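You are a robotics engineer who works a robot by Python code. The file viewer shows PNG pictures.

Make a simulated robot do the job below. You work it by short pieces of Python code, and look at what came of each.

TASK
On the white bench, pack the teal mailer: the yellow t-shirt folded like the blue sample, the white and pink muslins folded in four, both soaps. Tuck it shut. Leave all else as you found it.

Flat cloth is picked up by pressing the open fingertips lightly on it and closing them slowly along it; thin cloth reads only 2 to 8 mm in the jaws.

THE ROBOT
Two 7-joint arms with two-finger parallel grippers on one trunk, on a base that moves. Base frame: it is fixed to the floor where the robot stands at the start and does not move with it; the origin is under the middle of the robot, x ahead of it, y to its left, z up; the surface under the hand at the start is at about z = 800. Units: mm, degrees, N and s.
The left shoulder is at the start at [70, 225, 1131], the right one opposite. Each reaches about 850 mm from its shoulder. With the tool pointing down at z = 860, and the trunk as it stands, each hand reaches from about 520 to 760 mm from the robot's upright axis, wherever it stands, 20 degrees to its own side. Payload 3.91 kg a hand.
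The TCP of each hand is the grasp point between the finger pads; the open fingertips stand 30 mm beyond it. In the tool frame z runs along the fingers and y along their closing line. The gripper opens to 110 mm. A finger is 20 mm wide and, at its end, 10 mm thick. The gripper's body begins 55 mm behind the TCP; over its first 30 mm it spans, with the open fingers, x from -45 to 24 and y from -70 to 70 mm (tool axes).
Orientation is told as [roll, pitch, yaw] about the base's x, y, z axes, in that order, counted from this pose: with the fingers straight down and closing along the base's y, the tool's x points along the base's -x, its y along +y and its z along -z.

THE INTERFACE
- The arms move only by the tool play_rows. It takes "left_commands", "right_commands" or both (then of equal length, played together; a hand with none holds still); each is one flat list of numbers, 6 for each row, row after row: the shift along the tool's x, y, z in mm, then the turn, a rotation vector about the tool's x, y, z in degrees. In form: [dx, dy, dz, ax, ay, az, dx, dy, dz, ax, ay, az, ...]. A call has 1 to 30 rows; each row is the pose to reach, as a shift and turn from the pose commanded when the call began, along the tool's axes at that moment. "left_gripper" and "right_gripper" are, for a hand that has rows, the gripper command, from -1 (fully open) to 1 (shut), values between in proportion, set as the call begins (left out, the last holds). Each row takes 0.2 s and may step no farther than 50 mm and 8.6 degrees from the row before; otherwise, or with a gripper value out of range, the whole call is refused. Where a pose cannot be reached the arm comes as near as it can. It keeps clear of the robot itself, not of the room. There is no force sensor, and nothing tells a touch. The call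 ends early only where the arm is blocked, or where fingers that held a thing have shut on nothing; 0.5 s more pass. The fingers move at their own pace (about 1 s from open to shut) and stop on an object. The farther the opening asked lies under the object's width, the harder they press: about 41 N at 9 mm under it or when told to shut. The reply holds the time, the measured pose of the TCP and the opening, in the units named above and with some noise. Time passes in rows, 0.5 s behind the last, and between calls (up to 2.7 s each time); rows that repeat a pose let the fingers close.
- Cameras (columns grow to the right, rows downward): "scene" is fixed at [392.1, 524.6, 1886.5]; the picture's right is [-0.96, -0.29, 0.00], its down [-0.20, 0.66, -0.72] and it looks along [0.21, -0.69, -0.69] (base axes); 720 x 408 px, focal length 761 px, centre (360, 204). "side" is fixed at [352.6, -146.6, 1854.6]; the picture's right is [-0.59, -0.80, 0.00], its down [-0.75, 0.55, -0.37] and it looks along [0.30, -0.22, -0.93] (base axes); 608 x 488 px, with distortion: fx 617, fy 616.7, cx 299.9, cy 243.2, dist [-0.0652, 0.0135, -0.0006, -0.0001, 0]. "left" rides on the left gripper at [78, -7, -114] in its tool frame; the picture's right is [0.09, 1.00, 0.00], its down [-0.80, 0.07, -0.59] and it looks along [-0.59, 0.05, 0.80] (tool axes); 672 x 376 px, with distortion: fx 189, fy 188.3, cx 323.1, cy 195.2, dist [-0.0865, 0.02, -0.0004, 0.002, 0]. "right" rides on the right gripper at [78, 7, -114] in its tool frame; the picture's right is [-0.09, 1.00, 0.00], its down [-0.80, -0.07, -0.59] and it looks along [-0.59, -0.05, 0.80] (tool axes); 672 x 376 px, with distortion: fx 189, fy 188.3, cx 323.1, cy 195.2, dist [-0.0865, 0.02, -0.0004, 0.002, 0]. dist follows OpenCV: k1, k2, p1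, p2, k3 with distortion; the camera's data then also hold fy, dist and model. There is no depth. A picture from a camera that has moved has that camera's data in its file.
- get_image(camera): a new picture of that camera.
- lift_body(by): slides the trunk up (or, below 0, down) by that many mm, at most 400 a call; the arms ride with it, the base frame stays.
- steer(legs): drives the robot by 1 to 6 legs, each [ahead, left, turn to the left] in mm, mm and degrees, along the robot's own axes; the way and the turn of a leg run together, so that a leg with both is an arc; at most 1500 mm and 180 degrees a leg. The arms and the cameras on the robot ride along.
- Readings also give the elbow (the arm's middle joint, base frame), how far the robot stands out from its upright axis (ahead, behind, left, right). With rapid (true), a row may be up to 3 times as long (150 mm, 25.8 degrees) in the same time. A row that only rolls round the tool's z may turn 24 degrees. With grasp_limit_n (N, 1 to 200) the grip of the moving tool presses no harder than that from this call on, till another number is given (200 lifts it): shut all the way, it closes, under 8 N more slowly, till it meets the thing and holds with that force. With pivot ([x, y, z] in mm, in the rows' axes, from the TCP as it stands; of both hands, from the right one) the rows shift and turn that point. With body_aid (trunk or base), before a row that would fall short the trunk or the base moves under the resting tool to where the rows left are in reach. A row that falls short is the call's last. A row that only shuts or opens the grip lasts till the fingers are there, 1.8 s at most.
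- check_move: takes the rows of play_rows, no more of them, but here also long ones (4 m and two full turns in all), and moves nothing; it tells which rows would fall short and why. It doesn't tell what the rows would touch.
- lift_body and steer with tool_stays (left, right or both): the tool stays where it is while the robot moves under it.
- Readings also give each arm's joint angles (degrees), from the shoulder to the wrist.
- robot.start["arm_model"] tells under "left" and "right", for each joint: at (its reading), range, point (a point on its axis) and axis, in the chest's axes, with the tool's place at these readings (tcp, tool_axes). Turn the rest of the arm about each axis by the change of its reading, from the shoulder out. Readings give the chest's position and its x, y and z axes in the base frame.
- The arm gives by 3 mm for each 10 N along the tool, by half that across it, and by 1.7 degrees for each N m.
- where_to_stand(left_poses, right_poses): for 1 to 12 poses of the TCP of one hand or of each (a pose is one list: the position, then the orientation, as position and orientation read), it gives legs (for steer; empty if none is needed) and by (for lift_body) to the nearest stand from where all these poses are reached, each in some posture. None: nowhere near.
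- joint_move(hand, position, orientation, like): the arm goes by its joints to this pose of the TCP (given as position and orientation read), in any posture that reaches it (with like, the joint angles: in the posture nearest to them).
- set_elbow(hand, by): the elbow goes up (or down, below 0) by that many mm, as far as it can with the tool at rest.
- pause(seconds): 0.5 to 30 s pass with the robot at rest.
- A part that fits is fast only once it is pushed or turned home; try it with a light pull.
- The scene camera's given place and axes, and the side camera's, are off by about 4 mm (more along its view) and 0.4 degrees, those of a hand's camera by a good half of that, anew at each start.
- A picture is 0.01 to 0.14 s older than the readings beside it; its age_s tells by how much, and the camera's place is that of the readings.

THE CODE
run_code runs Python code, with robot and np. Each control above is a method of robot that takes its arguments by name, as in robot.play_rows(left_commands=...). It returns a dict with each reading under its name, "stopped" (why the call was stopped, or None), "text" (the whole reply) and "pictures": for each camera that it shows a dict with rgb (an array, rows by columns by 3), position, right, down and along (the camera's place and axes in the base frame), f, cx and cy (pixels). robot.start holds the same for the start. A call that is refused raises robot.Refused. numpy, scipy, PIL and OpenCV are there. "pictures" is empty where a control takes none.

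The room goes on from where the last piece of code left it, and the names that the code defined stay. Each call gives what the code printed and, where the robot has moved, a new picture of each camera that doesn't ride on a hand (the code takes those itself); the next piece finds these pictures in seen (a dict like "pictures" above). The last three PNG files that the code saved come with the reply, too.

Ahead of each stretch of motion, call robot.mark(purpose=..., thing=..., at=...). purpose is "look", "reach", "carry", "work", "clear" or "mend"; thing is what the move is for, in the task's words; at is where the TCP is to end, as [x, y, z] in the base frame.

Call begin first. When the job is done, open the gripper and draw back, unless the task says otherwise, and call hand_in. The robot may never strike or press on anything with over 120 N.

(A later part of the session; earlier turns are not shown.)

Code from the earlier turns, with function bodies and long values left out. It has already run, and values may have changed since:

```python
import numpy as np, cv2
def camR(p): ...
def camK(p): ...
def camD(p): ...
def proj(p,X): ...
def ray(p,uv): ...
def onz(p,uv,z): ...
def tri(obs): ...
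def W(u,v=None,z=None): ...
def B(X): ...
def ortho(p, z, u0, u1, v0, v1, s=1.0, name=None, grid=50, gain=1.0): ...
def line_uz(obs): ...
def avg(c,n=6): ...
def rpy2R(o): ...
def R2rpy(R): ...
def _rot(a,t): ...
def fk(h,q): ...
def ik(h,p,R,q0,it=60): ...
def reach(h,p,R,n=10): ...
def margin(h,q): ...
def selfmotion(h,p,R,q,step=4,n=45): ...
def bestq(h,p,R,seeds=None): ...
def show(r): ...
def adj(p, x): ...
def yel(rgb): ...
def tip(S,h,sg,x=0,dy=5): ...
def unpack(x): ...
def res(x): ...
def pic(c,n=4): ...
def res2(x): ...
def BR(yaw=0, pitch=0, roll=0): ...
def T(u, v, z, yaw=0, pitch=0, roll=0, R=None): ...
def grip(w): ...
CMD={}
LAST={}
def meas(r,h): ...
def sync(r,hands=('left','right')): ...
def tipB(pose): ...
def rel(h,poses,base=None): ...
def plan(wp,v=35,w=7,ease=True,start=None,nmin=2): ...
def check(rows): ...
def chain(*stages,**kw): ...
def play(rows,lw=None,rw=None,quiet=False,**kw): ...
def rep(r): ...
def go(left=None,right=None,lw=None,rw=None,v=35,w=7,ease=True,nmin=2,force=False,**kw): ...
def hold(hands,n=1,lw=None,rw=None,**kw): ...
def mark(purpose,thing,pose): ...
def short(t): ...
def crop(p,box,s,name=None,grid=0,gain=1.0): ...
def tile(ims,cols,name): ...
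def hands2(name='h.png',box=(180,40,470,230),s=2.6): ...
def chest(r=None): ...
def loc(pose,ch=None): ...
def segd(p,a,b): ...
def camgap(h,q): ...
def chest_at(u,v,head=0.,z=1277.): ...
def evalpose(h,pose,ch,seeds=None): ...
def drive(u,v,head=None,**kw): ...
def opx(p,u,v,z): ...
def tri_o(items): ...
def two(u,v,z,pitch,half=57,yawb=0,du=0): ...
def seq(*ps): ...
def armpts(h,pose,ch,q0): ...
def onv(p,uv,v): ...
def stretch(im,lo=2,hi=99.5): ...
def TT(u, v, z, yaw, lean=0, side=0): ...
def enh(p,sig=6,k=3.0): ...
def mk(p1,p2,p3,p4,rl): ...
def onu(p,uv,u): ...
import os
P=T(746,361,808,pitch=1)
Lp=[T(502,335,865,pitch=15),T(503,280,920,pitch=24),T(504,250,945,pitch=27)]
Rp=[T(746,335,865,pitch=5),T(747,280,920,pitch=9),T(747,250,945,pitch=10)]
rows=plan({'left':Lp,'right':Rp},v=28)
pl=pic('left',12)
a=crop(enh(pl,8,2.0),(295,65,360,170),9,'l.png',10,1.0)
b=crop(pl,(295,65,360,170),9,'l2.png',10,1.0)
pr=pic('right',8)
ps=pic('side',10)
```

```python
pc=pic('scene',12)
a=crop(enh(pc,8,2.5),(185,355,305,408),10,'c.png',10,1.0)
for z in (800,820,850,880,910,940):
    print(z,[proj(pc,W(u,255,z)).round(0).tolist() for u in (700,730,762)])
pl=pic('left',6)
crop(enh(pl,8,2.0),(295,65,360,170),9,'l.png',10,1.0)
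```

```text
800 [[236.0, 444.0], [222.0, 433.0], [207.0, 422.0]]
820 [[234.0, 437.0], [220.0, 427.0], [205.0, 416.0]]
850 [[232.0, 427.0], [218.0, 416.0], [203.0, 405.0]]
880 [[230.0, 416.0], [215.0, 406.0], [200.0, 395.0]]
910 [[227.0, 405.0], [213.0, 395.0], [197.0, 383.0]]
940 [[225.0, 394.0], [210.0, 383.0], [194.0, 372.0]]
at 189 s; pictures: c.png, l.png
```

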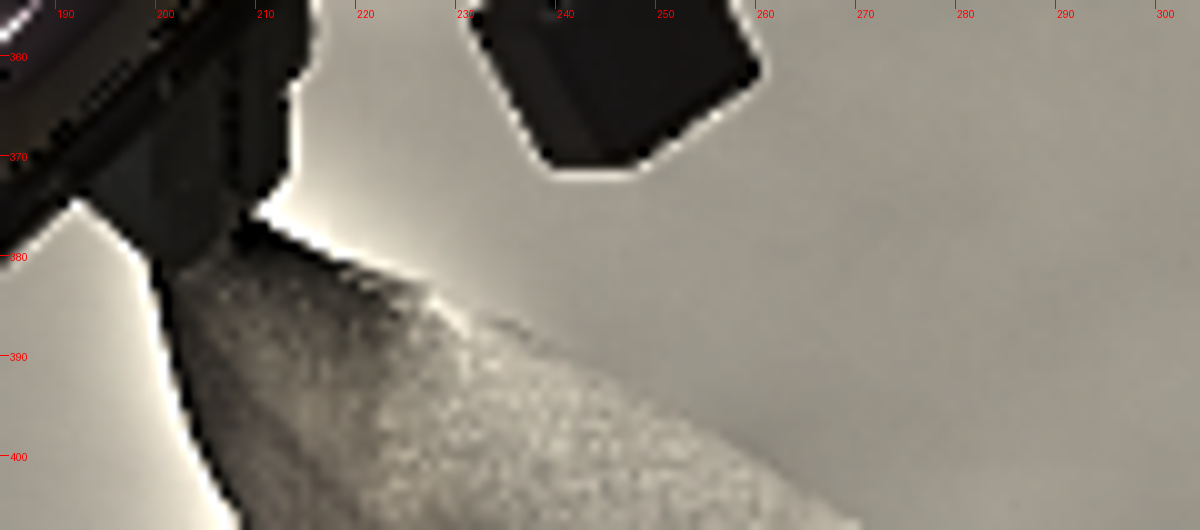

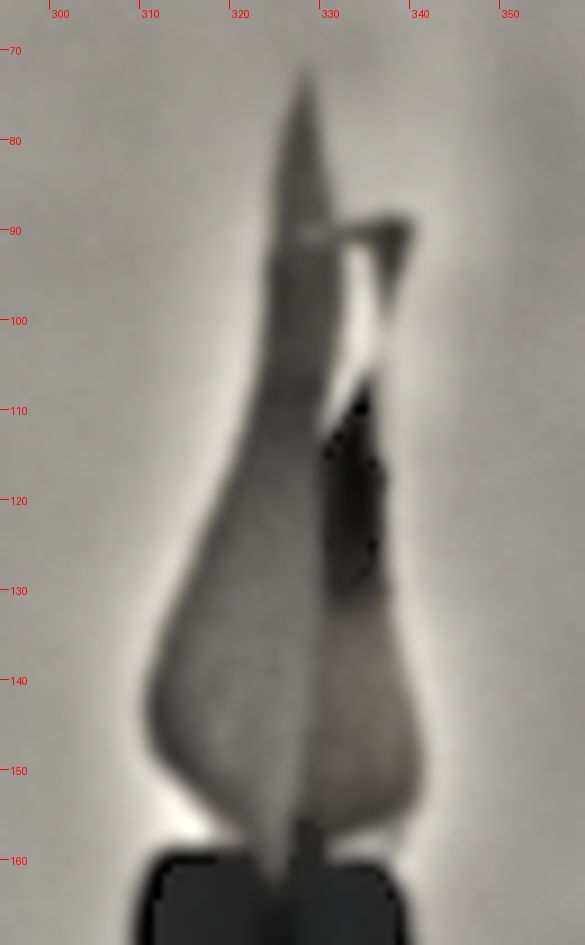

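```python
for v in (200,170,140):
    print(v,[[proj(pc,W(u,v,z)).round(0).tolist() for u in (490,625,762)] for z in (850,945)])
for v,z in ((170,960),(150,970)):
    rows=plan({'left':[T(504,v,z,pitch=27)],'right':[T(747,v,z,pitch=10)]},v=28); print(len(rows['left']),check(rows))
    ch=chest_at(158,213,-2.3)
    print(evalpose('left',rows['left'][-1],ch),evalpose('right',rows['right'][-1],ch))
```

```text
200 [[[366.0, 478.0], [294.0, 427.0], [227.0, 381.0]], [[367.0, 444.0], [290.0, 392.0], [220.0, 345.0]]]
170 [[[378.0, 462.0], [306.0, 413.0], [240.0, 368.0]], [[380.0, 428.0], [304.0, 378.0], [234.0, 332.0]]]
140 [[[390.0, 447.0], [319.0, 399.0], [253.0, 355.0]], [[392.0, 413.0], [317.0, 364.0], [247.0, 319.0]]]
5 every row is in reach
8 [25, 1, -77, 115, 4, -106, 57] 11 [102, 40, -113, 93, -71, -1, 160]
6 every row is in reach
7 [26, -3, -78, 112, 4, -108, 58] 12 [106, 42, -117, 95, -70, 1, 159]
at 189 s; pictures: scene, side
```

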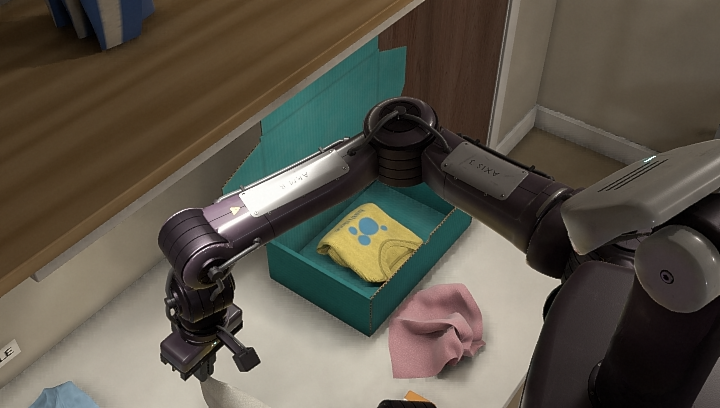

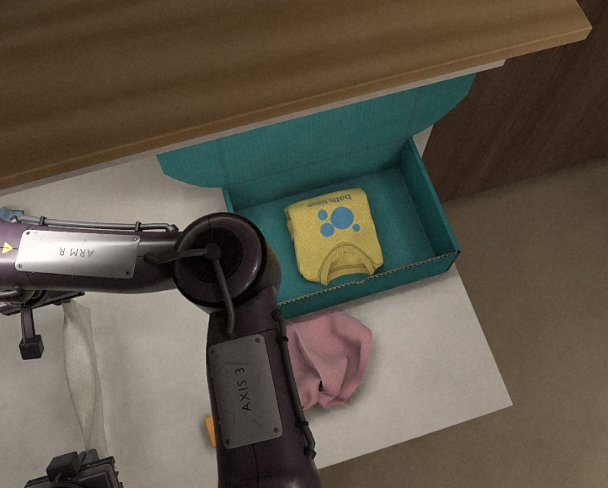

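```python
Lp=[T(504,160,975,pitch=27)]; Rp=[T(746,160,975,pitch=10)]
mark('mend','white muslin',Rp[-1])
r=go(left=Lp,right=Rp,v=45)
pc=pic('scene',10); pl=pic('left',8)
crop(enh(pc,8,2.0),(210,290,410,408),6,'c.png',10,1.0)
crop(enh(pl,8,2.0),(295,55,360,170),8,'l.png',10,1.0)
for z in (850,880,910,940,975):
    print(z,[proj(pc,W(u,168,z)).round(0).tolist() for u in (490,625,762)])
```

```text
t 190.2 base [219.7, 147.7, -2.3] chest z 1275.8
  left tip [504.1 159.9 975.8] err [ 0.1 -0.1  0.8] ang 0.4 w 2.0 q [28, -1, -79, 116, 9, -109, 55] el [ 301.  468. 1013.]
  right tip [746.2 159.7 974.2] err [ 0.2 -0.3 -0.8] ang 0.5 w 2.0 q [100, 43, -105, 94, -77, -3, 159] el [ 568.  -94. 1310.]
850 [[379.0, 461.0], [307.0, 412.0], [241.0, 367.0]]
880 [[380.0, 451.0], [306.0, 401.0], [239.0, 356.0]]
910 [[380.0, 440.0], [305.0, 390.0], [237.0, 345.0]]
940 [[381.0, 429.0], [305.0, 379.0], [235.0, 333.0]]
975 [[381.0, 416.0], [303.0, 365.0], [233.0, 319.0]]
at 191 s; pictures: scene, side, c.png, l.png
```

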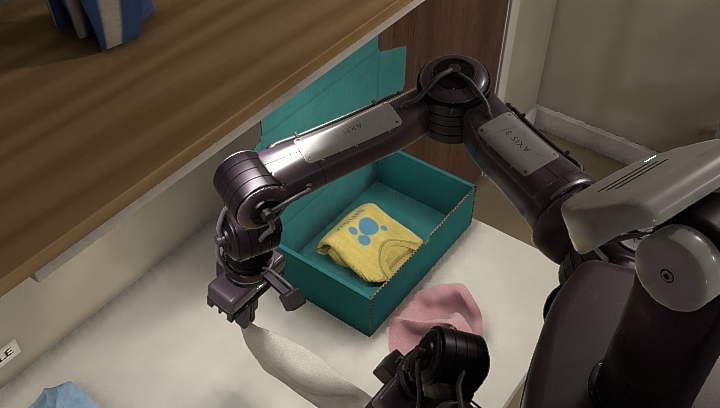

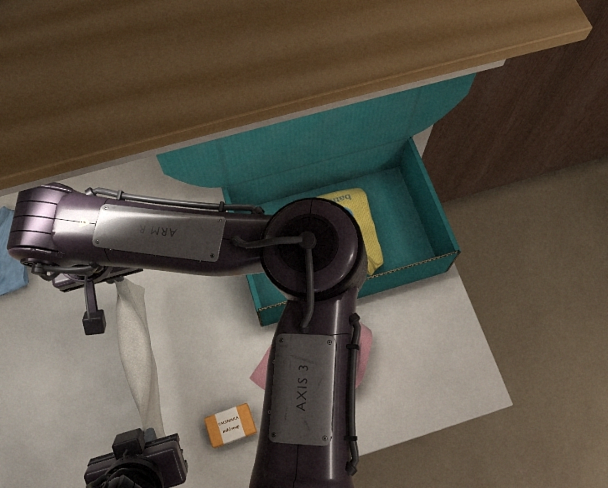

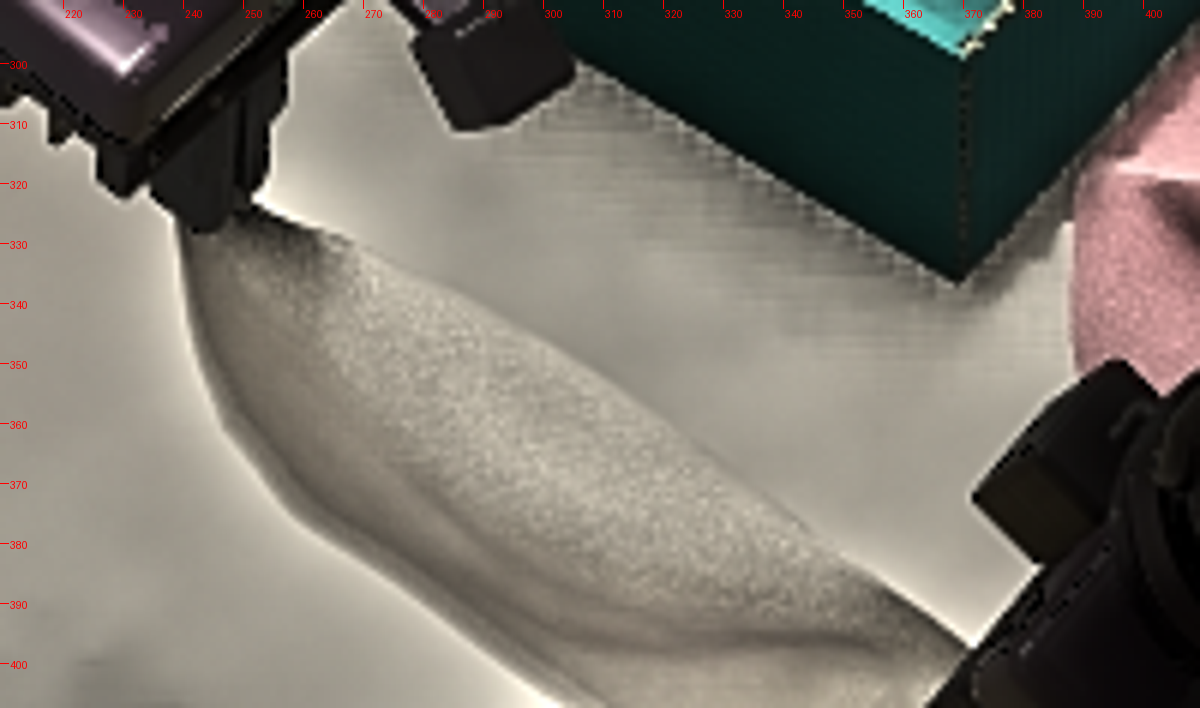

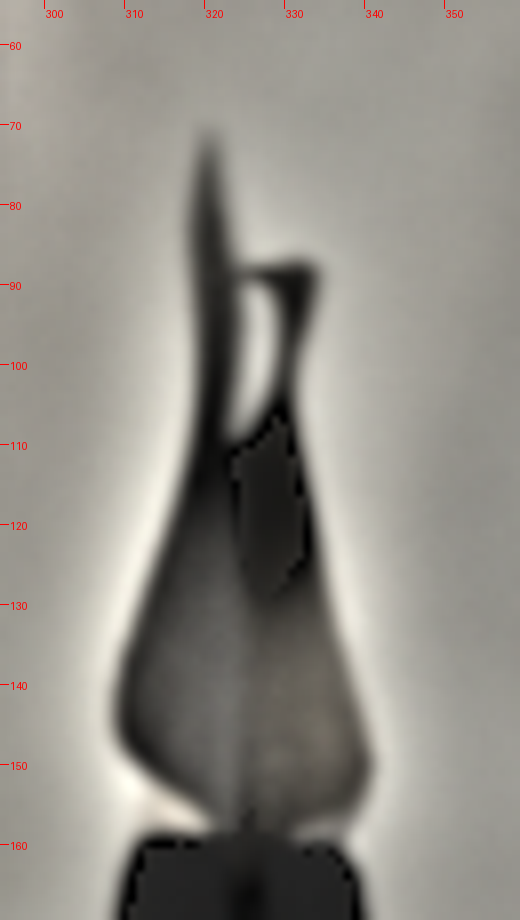

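```python
def both(v,z,s=0): return T(504+s,v,z,pitch=27),T(746-s,v,z,pitch=10)
pts=[(205,990),(150,960),(215,995),(150,960),(215,990),(185,972),(185,972)]
rows={'left':[both(v,z,2)[0] for v,z in pts],'right':[both(v,z,2)[1] for v,z in pts]}
print(check(rows))
mark('mend','white muslin',rows['right'][-1])
r=play(rows,rapid=True)
pc=pic('scene',10); pl=pic('left',8)
crop(enh(pc,8,2.0),(200,290,400,408),6,'c.png',10,1.0)
crop(enh(pl,8,2.0),(285,55,370,170),8,'l.png',10,1.0)
```

```text
every row is in reach
t 195.0 base [219.7, 147.7, -2.3] chest z 1276.9
  left tip [506.  183.  972.8] err [ 0.  -2.   0.8] ang 0.2 w 2.0 q [26, 3, -77, 118, 9, -108, 53] el [ 290.  485. 1010.]
  right tip [744.7 183.  971.6] err [ 0.7 -2.  -0.4] ang 0.4 w 2.0 q [103, 38, -111, 93, -73, 0, 162] el [ 574.  -72. 1327.]
at 196 s; pictures: scene, side, c.png, l.png
```

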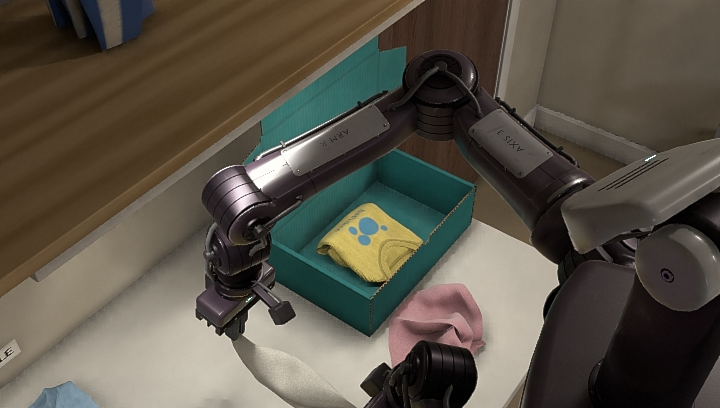

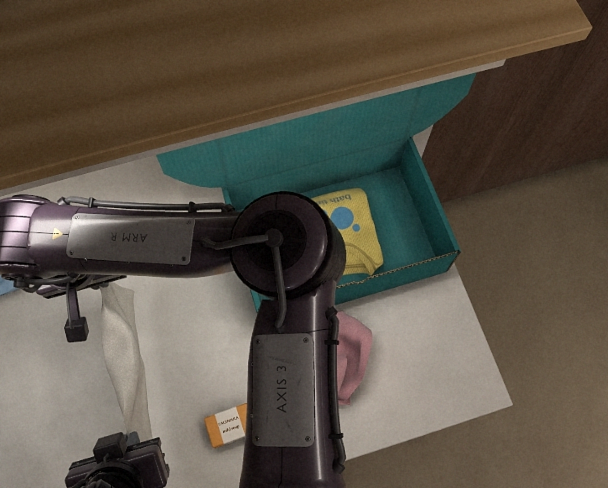

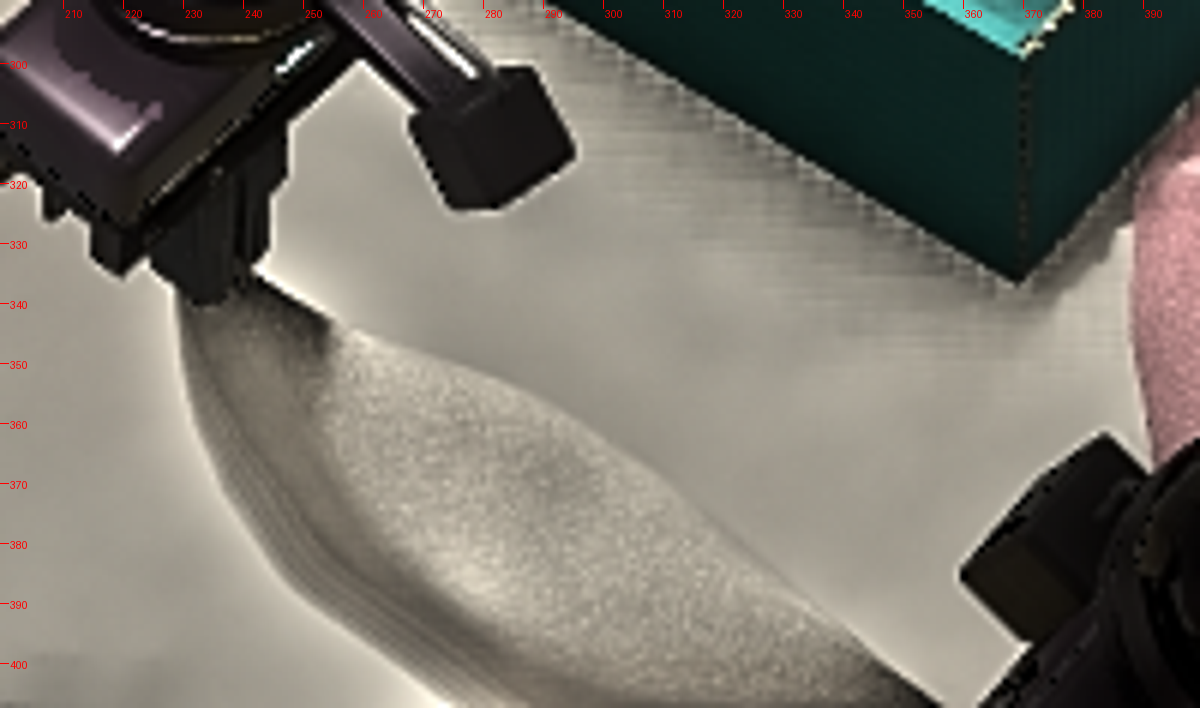

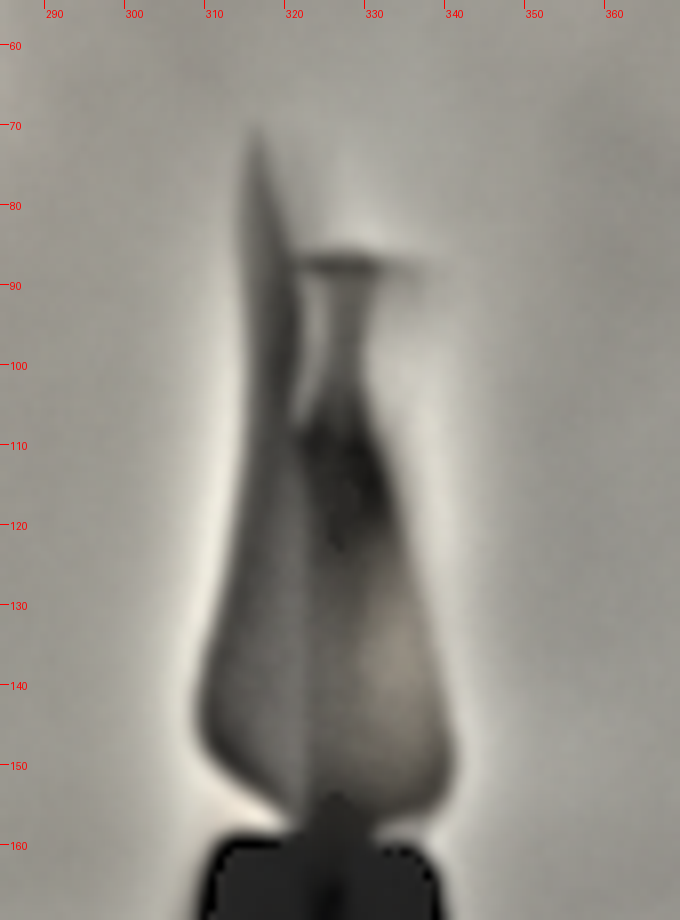

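```python
g=globals(); L=[]
for k,vv in list(g.items()):
    if isinstance(vv,dict) and 'rgb' in vv: L.append((k,vv['rgb'].shape,B(np.array(vv['position'])).round().tolist()))
    elif isinstance(vv,dict) and any(isinstance(x,dict) and 'rgb' in x for x in vv.values()): L.append((k,list(vv)))
for l in L: print(l)
print(sorted(os.listdir('.'),key=os.path.getmtime)[-30:])
```

```text
('seen', ['scene', 'side'])
('P0', ['left', 'right', 'scene', 'side'])
('sc', (408, 720, 3), [194.0, 625.0, 1886.0])
('sd', (488, 608, 3), [381.0, -20.0, 1855.0])
('A0', ['left', 'right', 'scene', 'side'])
('A1', ['left', 'right', 'scene', 'side'])
('A2', ['left', 'right', 'scene', 'side'])
('A3', ['left', 'right', 'scene', 'side'])
('g', ['robot', 'np', '__builtins__', 'seen', 'json', 'os', 'Image', 'k', 'v', 'c', 'r', 'p', 'im', 'lib', '__warningregistry__', 'cv2', 'ImageDraw', 'Rot', 'camR', 'camK', 'camD', 'proj', 'ray', 'onz', 'tri', 'crop', 'P0', 'pairs', 'a', 'b', 's', 'e', 'd', 'lib2', 'TH', 'BU', 'BV', 'BZ', 'BM', 'W', 'B', 'ortho', 'time', 'datetime', 'line_uz', 'sc', 'sd', 'avg', 'A0', 'lib3', 'least_squares', 'AM', 'R0', 'rpy2R', 'R2rpy', '_rot', '_AM', 'fk', 'ik', 'h', 't', 'R', 'pts', 'axs', 'rng', 'reach', 't0', 'dz', 'x', 'lib4', 'margin', 'selfmotion', 'SEEDS', 'bestq', 'row', 'y', 'r0', 'sg', 'q0', 'tgt', 'pit', 'Rr', '_', 'show', 'A1', 'S1', 'A2', 'S2', 'A3', 'S3', 'ims', 'i', 'q', 'ndi', 'views', 'adj', 'poly', 'edges', 'yel', 'obs', 'vi', 'Y', 'G', 'ei', 'n', 'uv', 'g', 'yi', 'yo', 'f', 'tip', 'cams', 'known', 'bobs', 'names', 'unpack', 'res', 'x0', 'sol', 'off', 'pl', 'zs', 'bx', 'OFF', 'pic', 'box', 'col', 'dy', 'u', 'fobs', 'res2', 'lib5', 'PchipInterpolator', 'ZB', 'BR', 'T', 'grip', 'CMD', 'LAST', 'meas', 'sync', 'tipB', 'rel', 'plan', 'check', 'chain', 'play', 'rep',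 'go', 'hold', 'mark', 'app', 'fold', 'rows', 'short', 'rl', 'hands2', 'pl_', 'pr_', 'tile', 'chest', 'loc', 'segd', 'camgap', 'pose', 'qq', 'sm', 'ps', 'rr', 'chest_at', 'evalpose', 'bv', 'ch', 'drive', 'opx', 'tri_o', 'wp', 'bu', 'two', 'seq', 'lift', 'armpts', 'X', 'lay', 'pc', 'Z', 'onv', 'st', 'st2', 'stretch', 'fin', 'TT', 'ln', 'enh', 'm', 'out', 'hd', 'mk', 'onu', 'p2', 'inspect', 'fn', 'pr', 'z', 'P', 'Lp', 'Rp', 'both', 'L', 'vv'])
('pl', (376, 672, 3), [371.0, 175.0, 1065.0])
('pl_', (376, 672, 3), [406.0, 352.0, 948.0])
('pr_', (376, 672, 3), [668.0, 372.0, 946.0])
('ps', (488, 608, 3), [381.0, -20.0, 1854.0])
('pc', (408, 720, 3), [195.0, 625.0, 1886.0])
('p2', (376, 672, 3), [667.0, 371.0, 945.0])
('pr', (376, 672, 3), [647.0, 259.0, 1073.0])
['s0_scene.png', 's0_side.png', 'lib.py', 'lib2.py', 'o_side.png', 'o_right.png', 'o_left.png', 'o_scene.png', 'lib3.py', 'f_left.png', 'f_right.png', 'lib4.py', 'tmp.png', 'lib5.py', 'h0.png', 'h.png', 'c1.png', 'c3.png', 'c2.png', 'r2.png', 'l2.png', 'r.png', 's.png', 'c.png', 'l.png', '.new', '.shown', '.mark', 'pics', '.link']
at 196 s; pictures: none, as the robot has not moved
```

```python
for hd,bu,bv in ((-2.3,108,213),):
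  for zc in (1277,1380):
    ch=chest_at(bu,bv,hd,zc)
    for (v,z,pl_p,pr_p) in ((240,800,0,0),(330,1080,35,20),(300,1080,35,20),(200,945,25,10),(330,815,6,2)):
        print(zc,v,z,'L',evalpose('left',T(455,v,z,pitch=pl_p),ch),'R',evalpose('right',T(697,v,z,pitch=pr_p),ch))
print(LAST['r']['text'])
```

```text
1277 240 800 L 15 [3, -4, -47, 94, -4, -100, 34] R 21 [80, 17, -114, 57, -63, 6, 151]
1277 330 1080 L -- R --
1277 300 1080 L -- R --
1277 200 945 L 10 [21, 6, -73, 117, 5, -104, 53] R 11 [97, 35, -108, 88, -72, -3, 161]
1277 330 815 L 18 [-5, 3, -34, 108, -17, -97, 34] R 18 [80, 0, -114, 41, -65, 9, 152]
1380 240 800 L 21 [20, -2, -54, 68, -61, -72, 96] R 27 [67, 4, -119, 30, -54, 12, 144]
1380 330 1080 L 8 [-8, 0, -28, 135, -71, -100, 77] R 3 [91, 15, -96, 77, -81, -17, 168]
1380 300 1080 L 11 [-4, 1, -35, 132, -69, -103, 83] R 3 [92, 21, -98, 83, -80, -16, 169]
1380 200 945 L 26 [20, 11, -77, 107, -4, -88, 66] R 18 [81, 33, -105, 80, -65, -13, 154]
1380 330 815 L 33 [7, 11, -42, 88, -49, -76, 73] R --
t: 195.0
left_position: [525.2, 8.2, 999.5]
left_orientation: [-0.1, -27.1, -19.3]
left_gripper_width: 2.0
left_joint angles: [26.5, 3.2, -76.7, 118.4, 8.8, -107.9, 53.2]
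left_elbow: [435.0, 361.0, 1010.0]
right_position: [758.2, -74.5, 1001.2]
right_orientation: [0.3, -9.8, -19.7]
right_gripper_width: 2.0
right_joint angles: [103.3, 37.9, -111.3, 93.2, -73.1, 0.3, 162.3]
right_elbow: [517.0, -259.0, 1327.0]
left joints allow a turn about the tool's z of: [20.0, -140.0]
right joints allow a turn about the tool's z of: [10.0, -350.0]
trunk travel left (down, up): [-772.0, 168.0]
robot x, y, heading: [219.7, 147.7, -2.3]
stands out: [580.0, 260.0, 290.0, 470.0]
chest position: [223.3, 145.3, 1276.9]
chest axes: [[0.9993, -0.0379, -0.0037], [0.0379, 0.9993, 0.0012], [0.0037, -0.0014, 1.0]]
at 196 s; pictures: none, as the robot has not moved
```

```python
mark('mend','white muslin',T(696,140,812,pitch=2))
drive(108,213)
uL=tipB(CMD['left'])[0]; uR=tipB(CMD['right'])[0]; print(uL,uR)
uL,uR=454,696
path=[(290,950,27,10),(282,912,23,9),(215,858,15,6),(150,822,8,3),(138,813,5,2)]
rows=plan({'left':[T(uL,v,z,pitch=a) for v,z,a,b in path],'right':[T(uR,v,z,pitch=b) for v,z,a,b in path]},v=[30,18,26,26,14]); t=check(rows); print(len(rows['left']),t)
if 'every row' in t:
    r=play(rows)
    pl=pic('left',8); pr=pic('right',8); ps=pic('side',6)
    crop(enh(pl,8,2.0),(230,40,560,240),4,'l.png',20,1.0)
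    crop(enh(pr,8,2.0),(230,0,560,240),4,'r.png',20,1.0)
    crop(enh(ps,8,2.5),(0,280,260,488),4,'s.png',20,1.0)
```

```text
base uv [108.4 213.9] heading -2.2
t 197.1 base [173.6, 165.4, -2.2] chest z 1276.9
  left tip [454.6 183.5 973.1] err [0. 0. 0.] ang 0.0 w 2.0 q [26, 3, -77, 118, 9, -108, 53] el [ 239.  486. 1010.]
  right tip [693.1 183.  972. ] err [0. 0. 0.] ang 0.0 w 2.0 q [103, 38, -111, 93, -73, 0, 162] el [ 523.  -72. 1327.]
454.5522621364921 693.089590154171
15 left hand would fall short: row 14, 15 (row 14: the arm would meet the robot's body; short by 13.0 mm and 2.0 degrees; another posture of the arm reaches the last pose; with body_aid the robot looks for a place from which the rows are in reach)
at 197 s; pictures: scene, side
```

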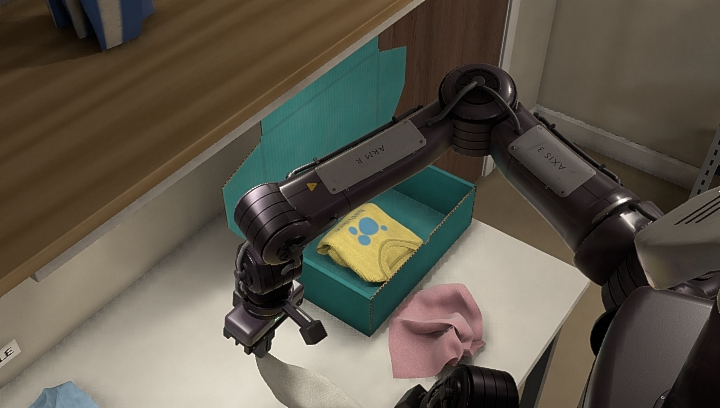

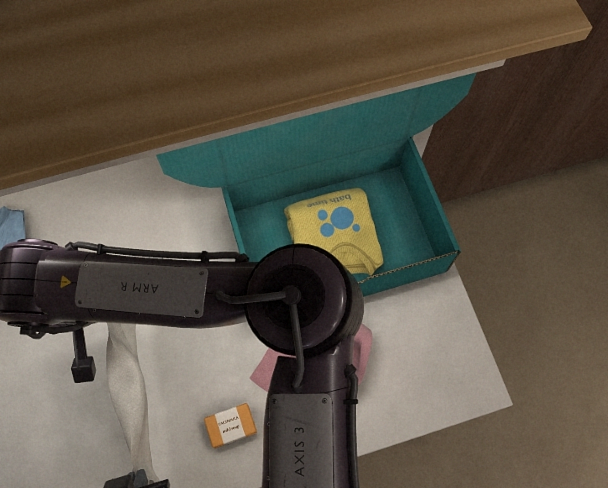

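```python
path=[(315,950,27,10),(308,912,23,9),(243,858,15,6),(180,822,8,3),(168,813,5,2)]
rows=plan({'left':[T(uL,v,z,pitch=a) for v,z,a,b in path],'right':[T(uR,v,z,pitch=b) for v,z,a,b in path]},v=[30,18,26,26,14]); t=check(rows); print(len(rows['left']),t)
if 'every row' in t:
    mark('mend','white muslin',rows['right'][-1])
    r=play(rows)
    pl=pic('left',8); pr=pic('right',8); ps=pic('side',6)
    crop(enh(pl,8,2.0),(230,40,560,240),4,'l.png',20,1.0)
    crop(enh(pr,8,2.0),(230,0,560,240),4,'r.png',20,1.0)
    crop(enh(ps,8,2.5),(0,280,260,488),4,'s.png',20,1.0)
```

```text
16 every row is in reach
t 202.9 base [173.8, 165.4, -2.2] chest z 1276.6
  left tip [454.7 169.7 812.4] err [ 0.7  1.7 -0.6] ang 0.1 w 2.0 q [9, -6, -63, 91, 12, -97, 34] el [174. 417. 985.]
  right tip [696.5 168.8 812.8] err [ 0.5  0.8 -0.2] ang 0.1 w 2.2 q [87, 30, -119, 74, -59, 4, 153] el [ 536.  -32. 1251.]
at 203 s; pictures: scene, side, l.png, r.png, s.png
```

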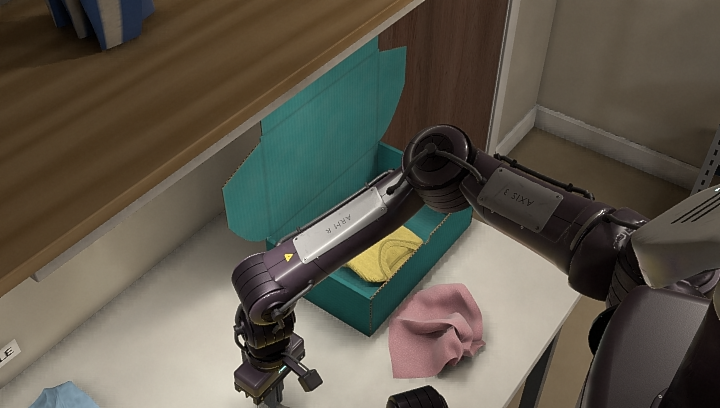

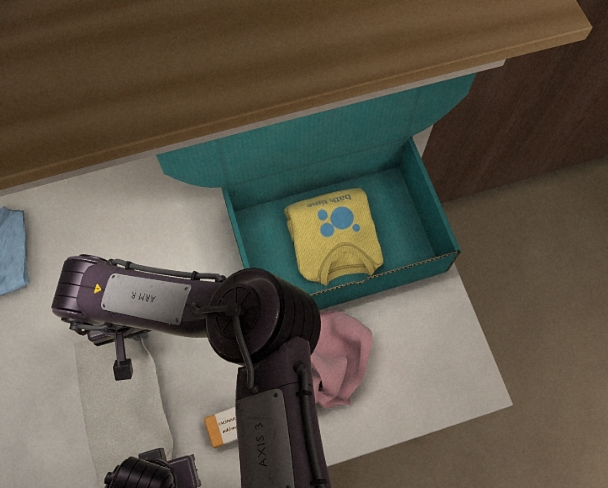

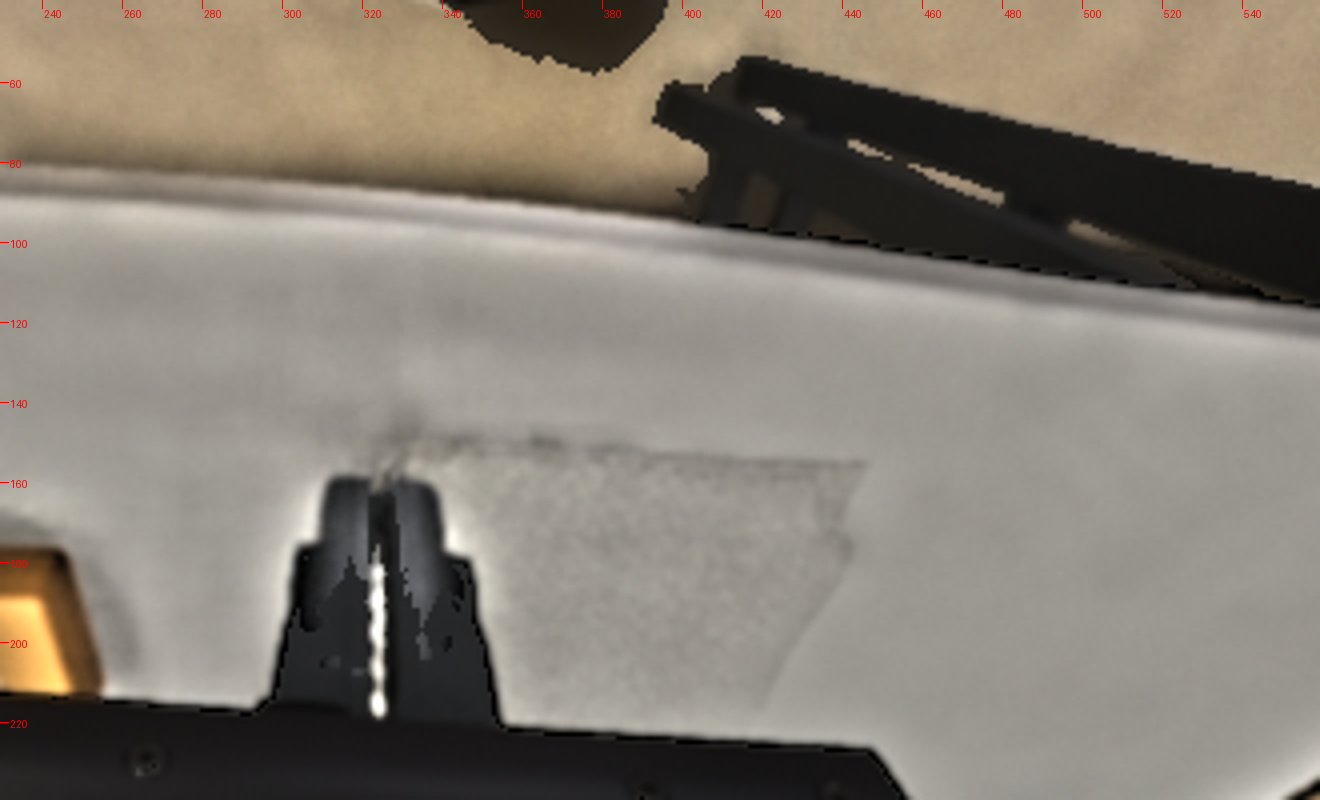

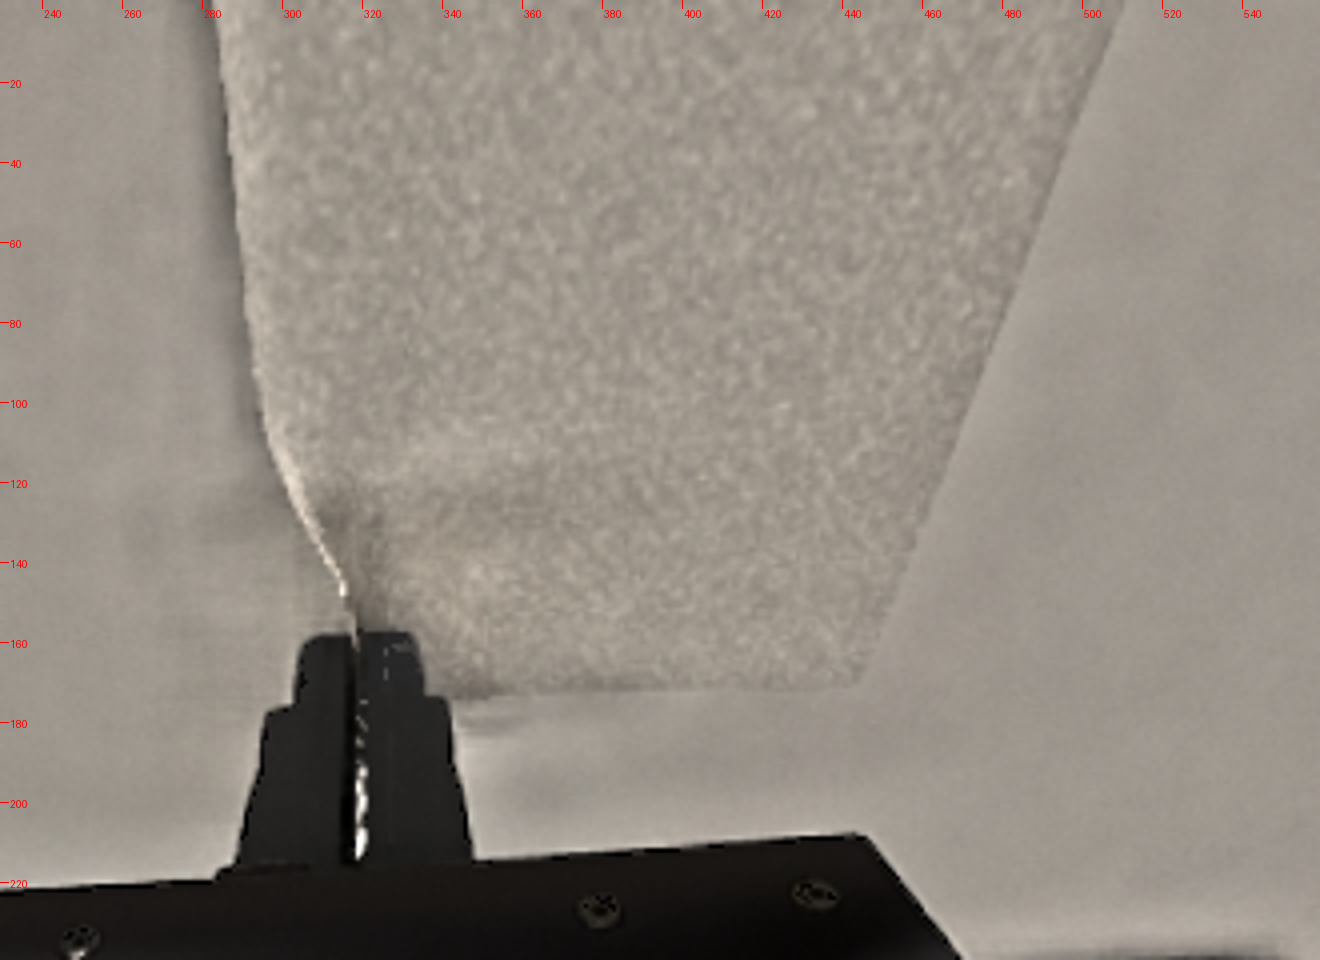

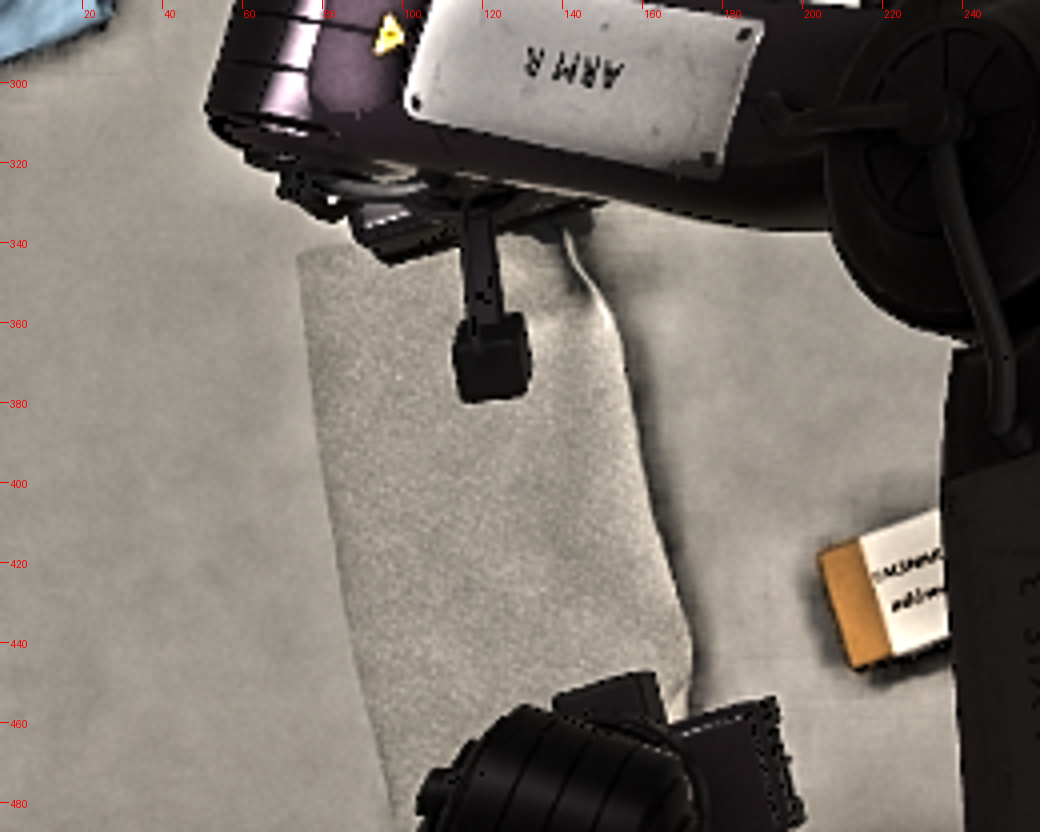

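```python
pl=pic('left',16); pr=pic('right',16); ps=pic('side',12); pc=pic('scene',12)
a=ortho(enh(pl,8,3.0),802,420,540,130,330,5,None,20,1.0)
b=ortho(enh(pr,8,3.0),802,520,740,130,330,5,None,20,1.0)
a.save('l.png'); b.save('r.png')
ortho(enh(ps,8,3.0),802,420,740,110,350,3,'s.png',20,1.0)
```

```text
at 203 s; pictures: l.png, r.png, s.png
```

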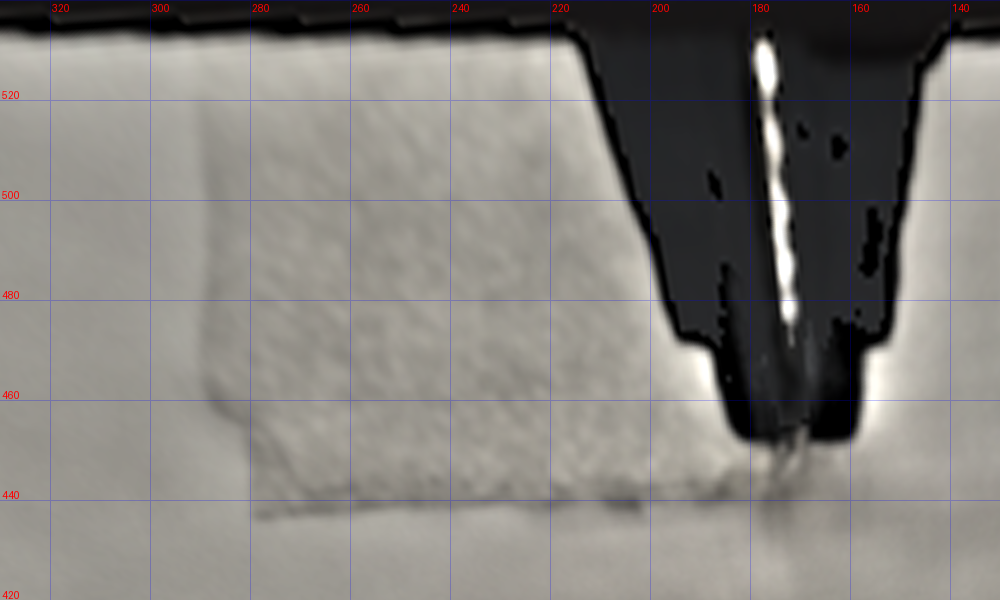

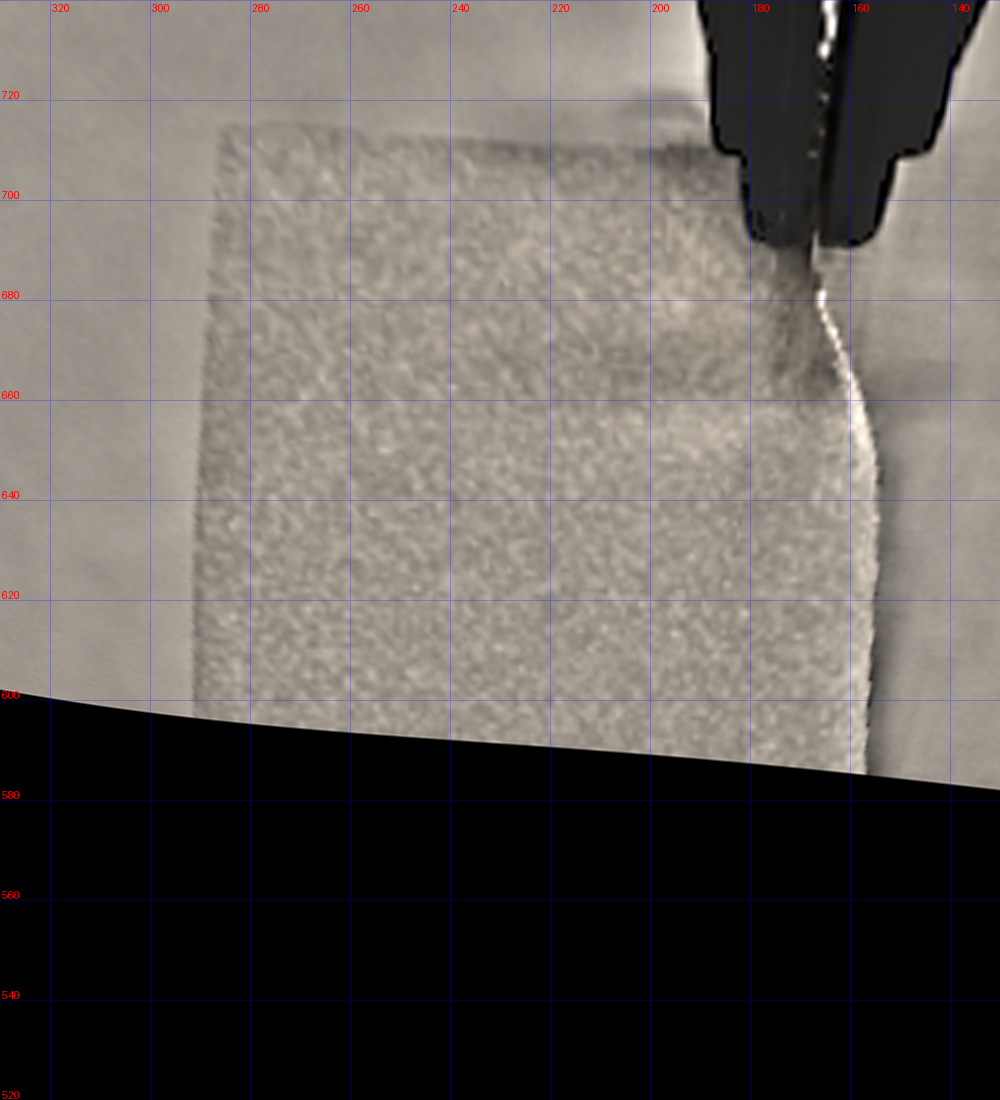

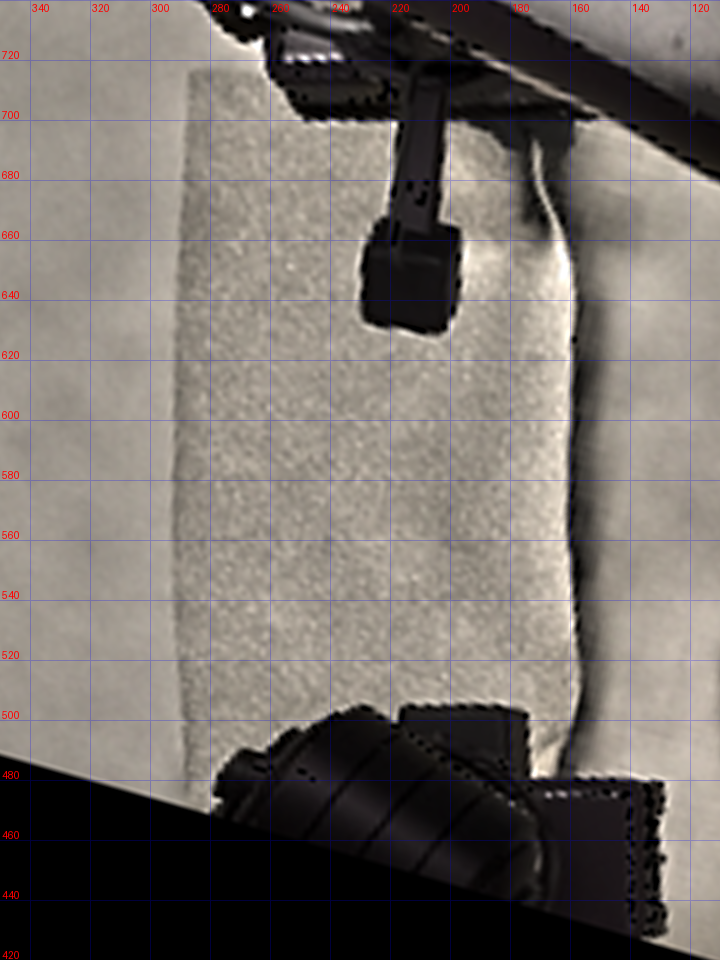

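```python
um,vm=577,224
t2=two(um,vm,850,0,half=54)
Lp=[T(454,164,822,pitch=5),T(460,175,860,yaw=-12,pitch=6),T(505,268,880,yaw=-65,pitch=6),t2['left']]
Rp=[T(696,163,822,pitch=2),T(694,160,860,yaw=12,pitch=2),T(645,160,880,yaw=65,pitch=2),t2['right']]
rows=plan({'left':Lp,'right':Rp},v=[8,25,35,30],w=8); print(len(rows['left']),check(rows))
rows2=plan({'left':Lp+[two(um,vm,797,0,half=54)['left'],two(um,vm,950,20,half=54)['left']],'right':Rp+[two(um,vm,797,0,half=54)['right'],two(um,vm,950,20,half=54)['right']]}); print(check(rows2))
```

```text
16 left hand would fall short: row 5, 6, 7, 8, 9, 10, 11, 12, 13, 14, 15, 16 (row 5: the arm would meet the robot's body; short by 9.0 mm and 5.0 degrees; another posture of the arm reaches the last pose; with body_aid the robot looks for a place from which the rows are in reach)
left hand would fall short: row 4, 5, 6, 7, 8, 9, 10, 11, 12, 13, 14, 15, 16, 17, 18, 19, 20, 21, 22, 23, 24, 25, 26 (row 4: the arm would meet the robot's body; short by 3.0 mm and 2.0 degrees; another posture of the arm reaches the last pose; with body_aid the robot looks for a place from which the rows are in reach)
right hand would fall short: row 26 (row 26: the arm would meet the other arm; short by 17.0 mm and 2.0 degrees; another posture of the arm reaches the last pose; with body_aid the robot looks for a place from which the rows are in reach)
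at 203 s; pictures: scene, side
```

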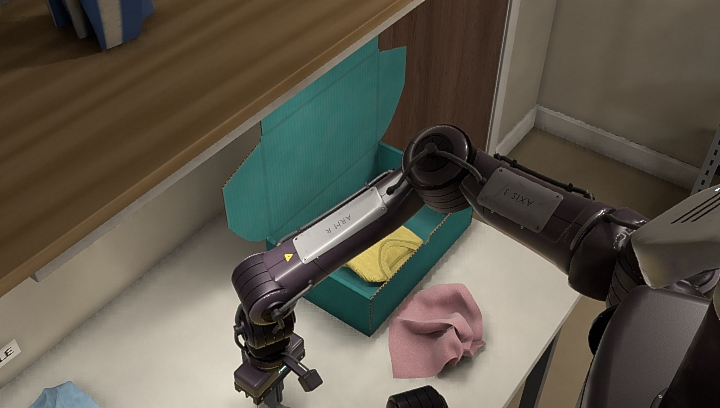

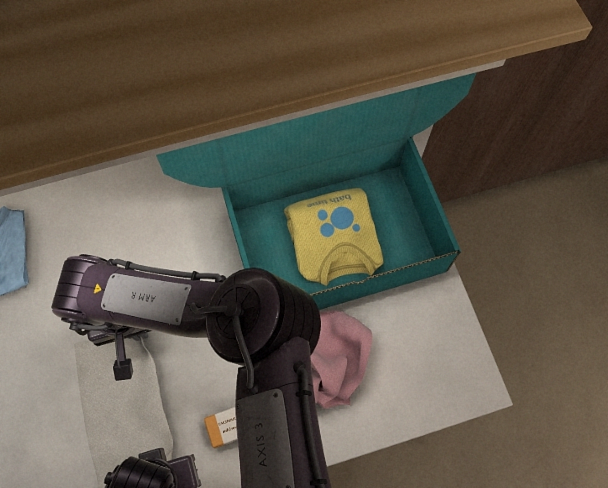

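```python
for pit in (12,18):
    Lp=[T(454,165,822,pitch=7),T(468,180,858,yaw=0,pitch=pit),T(520,270,878,yaw=-35,pitch=pit),T(560,290,872,yaw=-75,pitch=8),t2['left']]
    Rp=[T(696,164,822,pitch=2),T(696,160,858,yaw=8,pitch=2),T(680,150,878,yaw=45,pitch=2),T(620,155,872,yaw=80,pitch=2),t2['right']]
    rows=plan({'left':Lp,'right':Rp},v=[8,25,35,30,25],w=8); print(len(rows['left']),check(rows))
    ex=[two(um,vm,797,0,half=54),two(um,vm,950,10,half=54),two(um,vm,1030,27,half=55)]
    rows2=plan({'left':Lp+[e['left'] for e in ex],'right':Rp+[e['right'] for e in ex]}); print(check(rows2))
```

```text
19 left hand would fall short: row 8, 9, 10, 11, 12, 13, 14, 15, 16, 17, 18, 19 (row 8: the arm would meet the robot's body; short by 6.0 mm and 2.0 degrees; another posture of the arm reaches the last pose; with body_aid the robot looks for a place from which the rows are in reach)
left hand would fall short: row 6, 7, 8, 9, 10, 11, 12, 13, 14, 15, 16, 17, 18, 19, 20, 21, 22, 23, 24, 25, 26 (row 6: the arm would meet the robot's body; short by 6.0 mm and 2.0 degrees; another posture of the arm reaches the last pose; with body_aid the robot looks for a place from which the rows are in reach)
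19 left hand would fall short: row 10, 11, 12, 13, 14, 15, 16, 17, 18, 19 (row 10: the arm would meet the robot's body; short by 5.0 mm and 3.0 degrees; another posture of the arm reaches the last pose; with body_aid the robot looks for a place from which the rows are in reach)
left hand would fall short: row 9, 10, 11, 12, 13, 14, 15, 16, 17, 18, 19, 20, 21, 22, 23, 24, 25, 26 (row 9: the arm would meet the robot's body; short by 10.0 mm and 6.0 degrees; another posture of the arm reaches the last pose; with body_aid the robot looks for a place from which the rows are in reach)
at 203 s; pictures: scene, side
```

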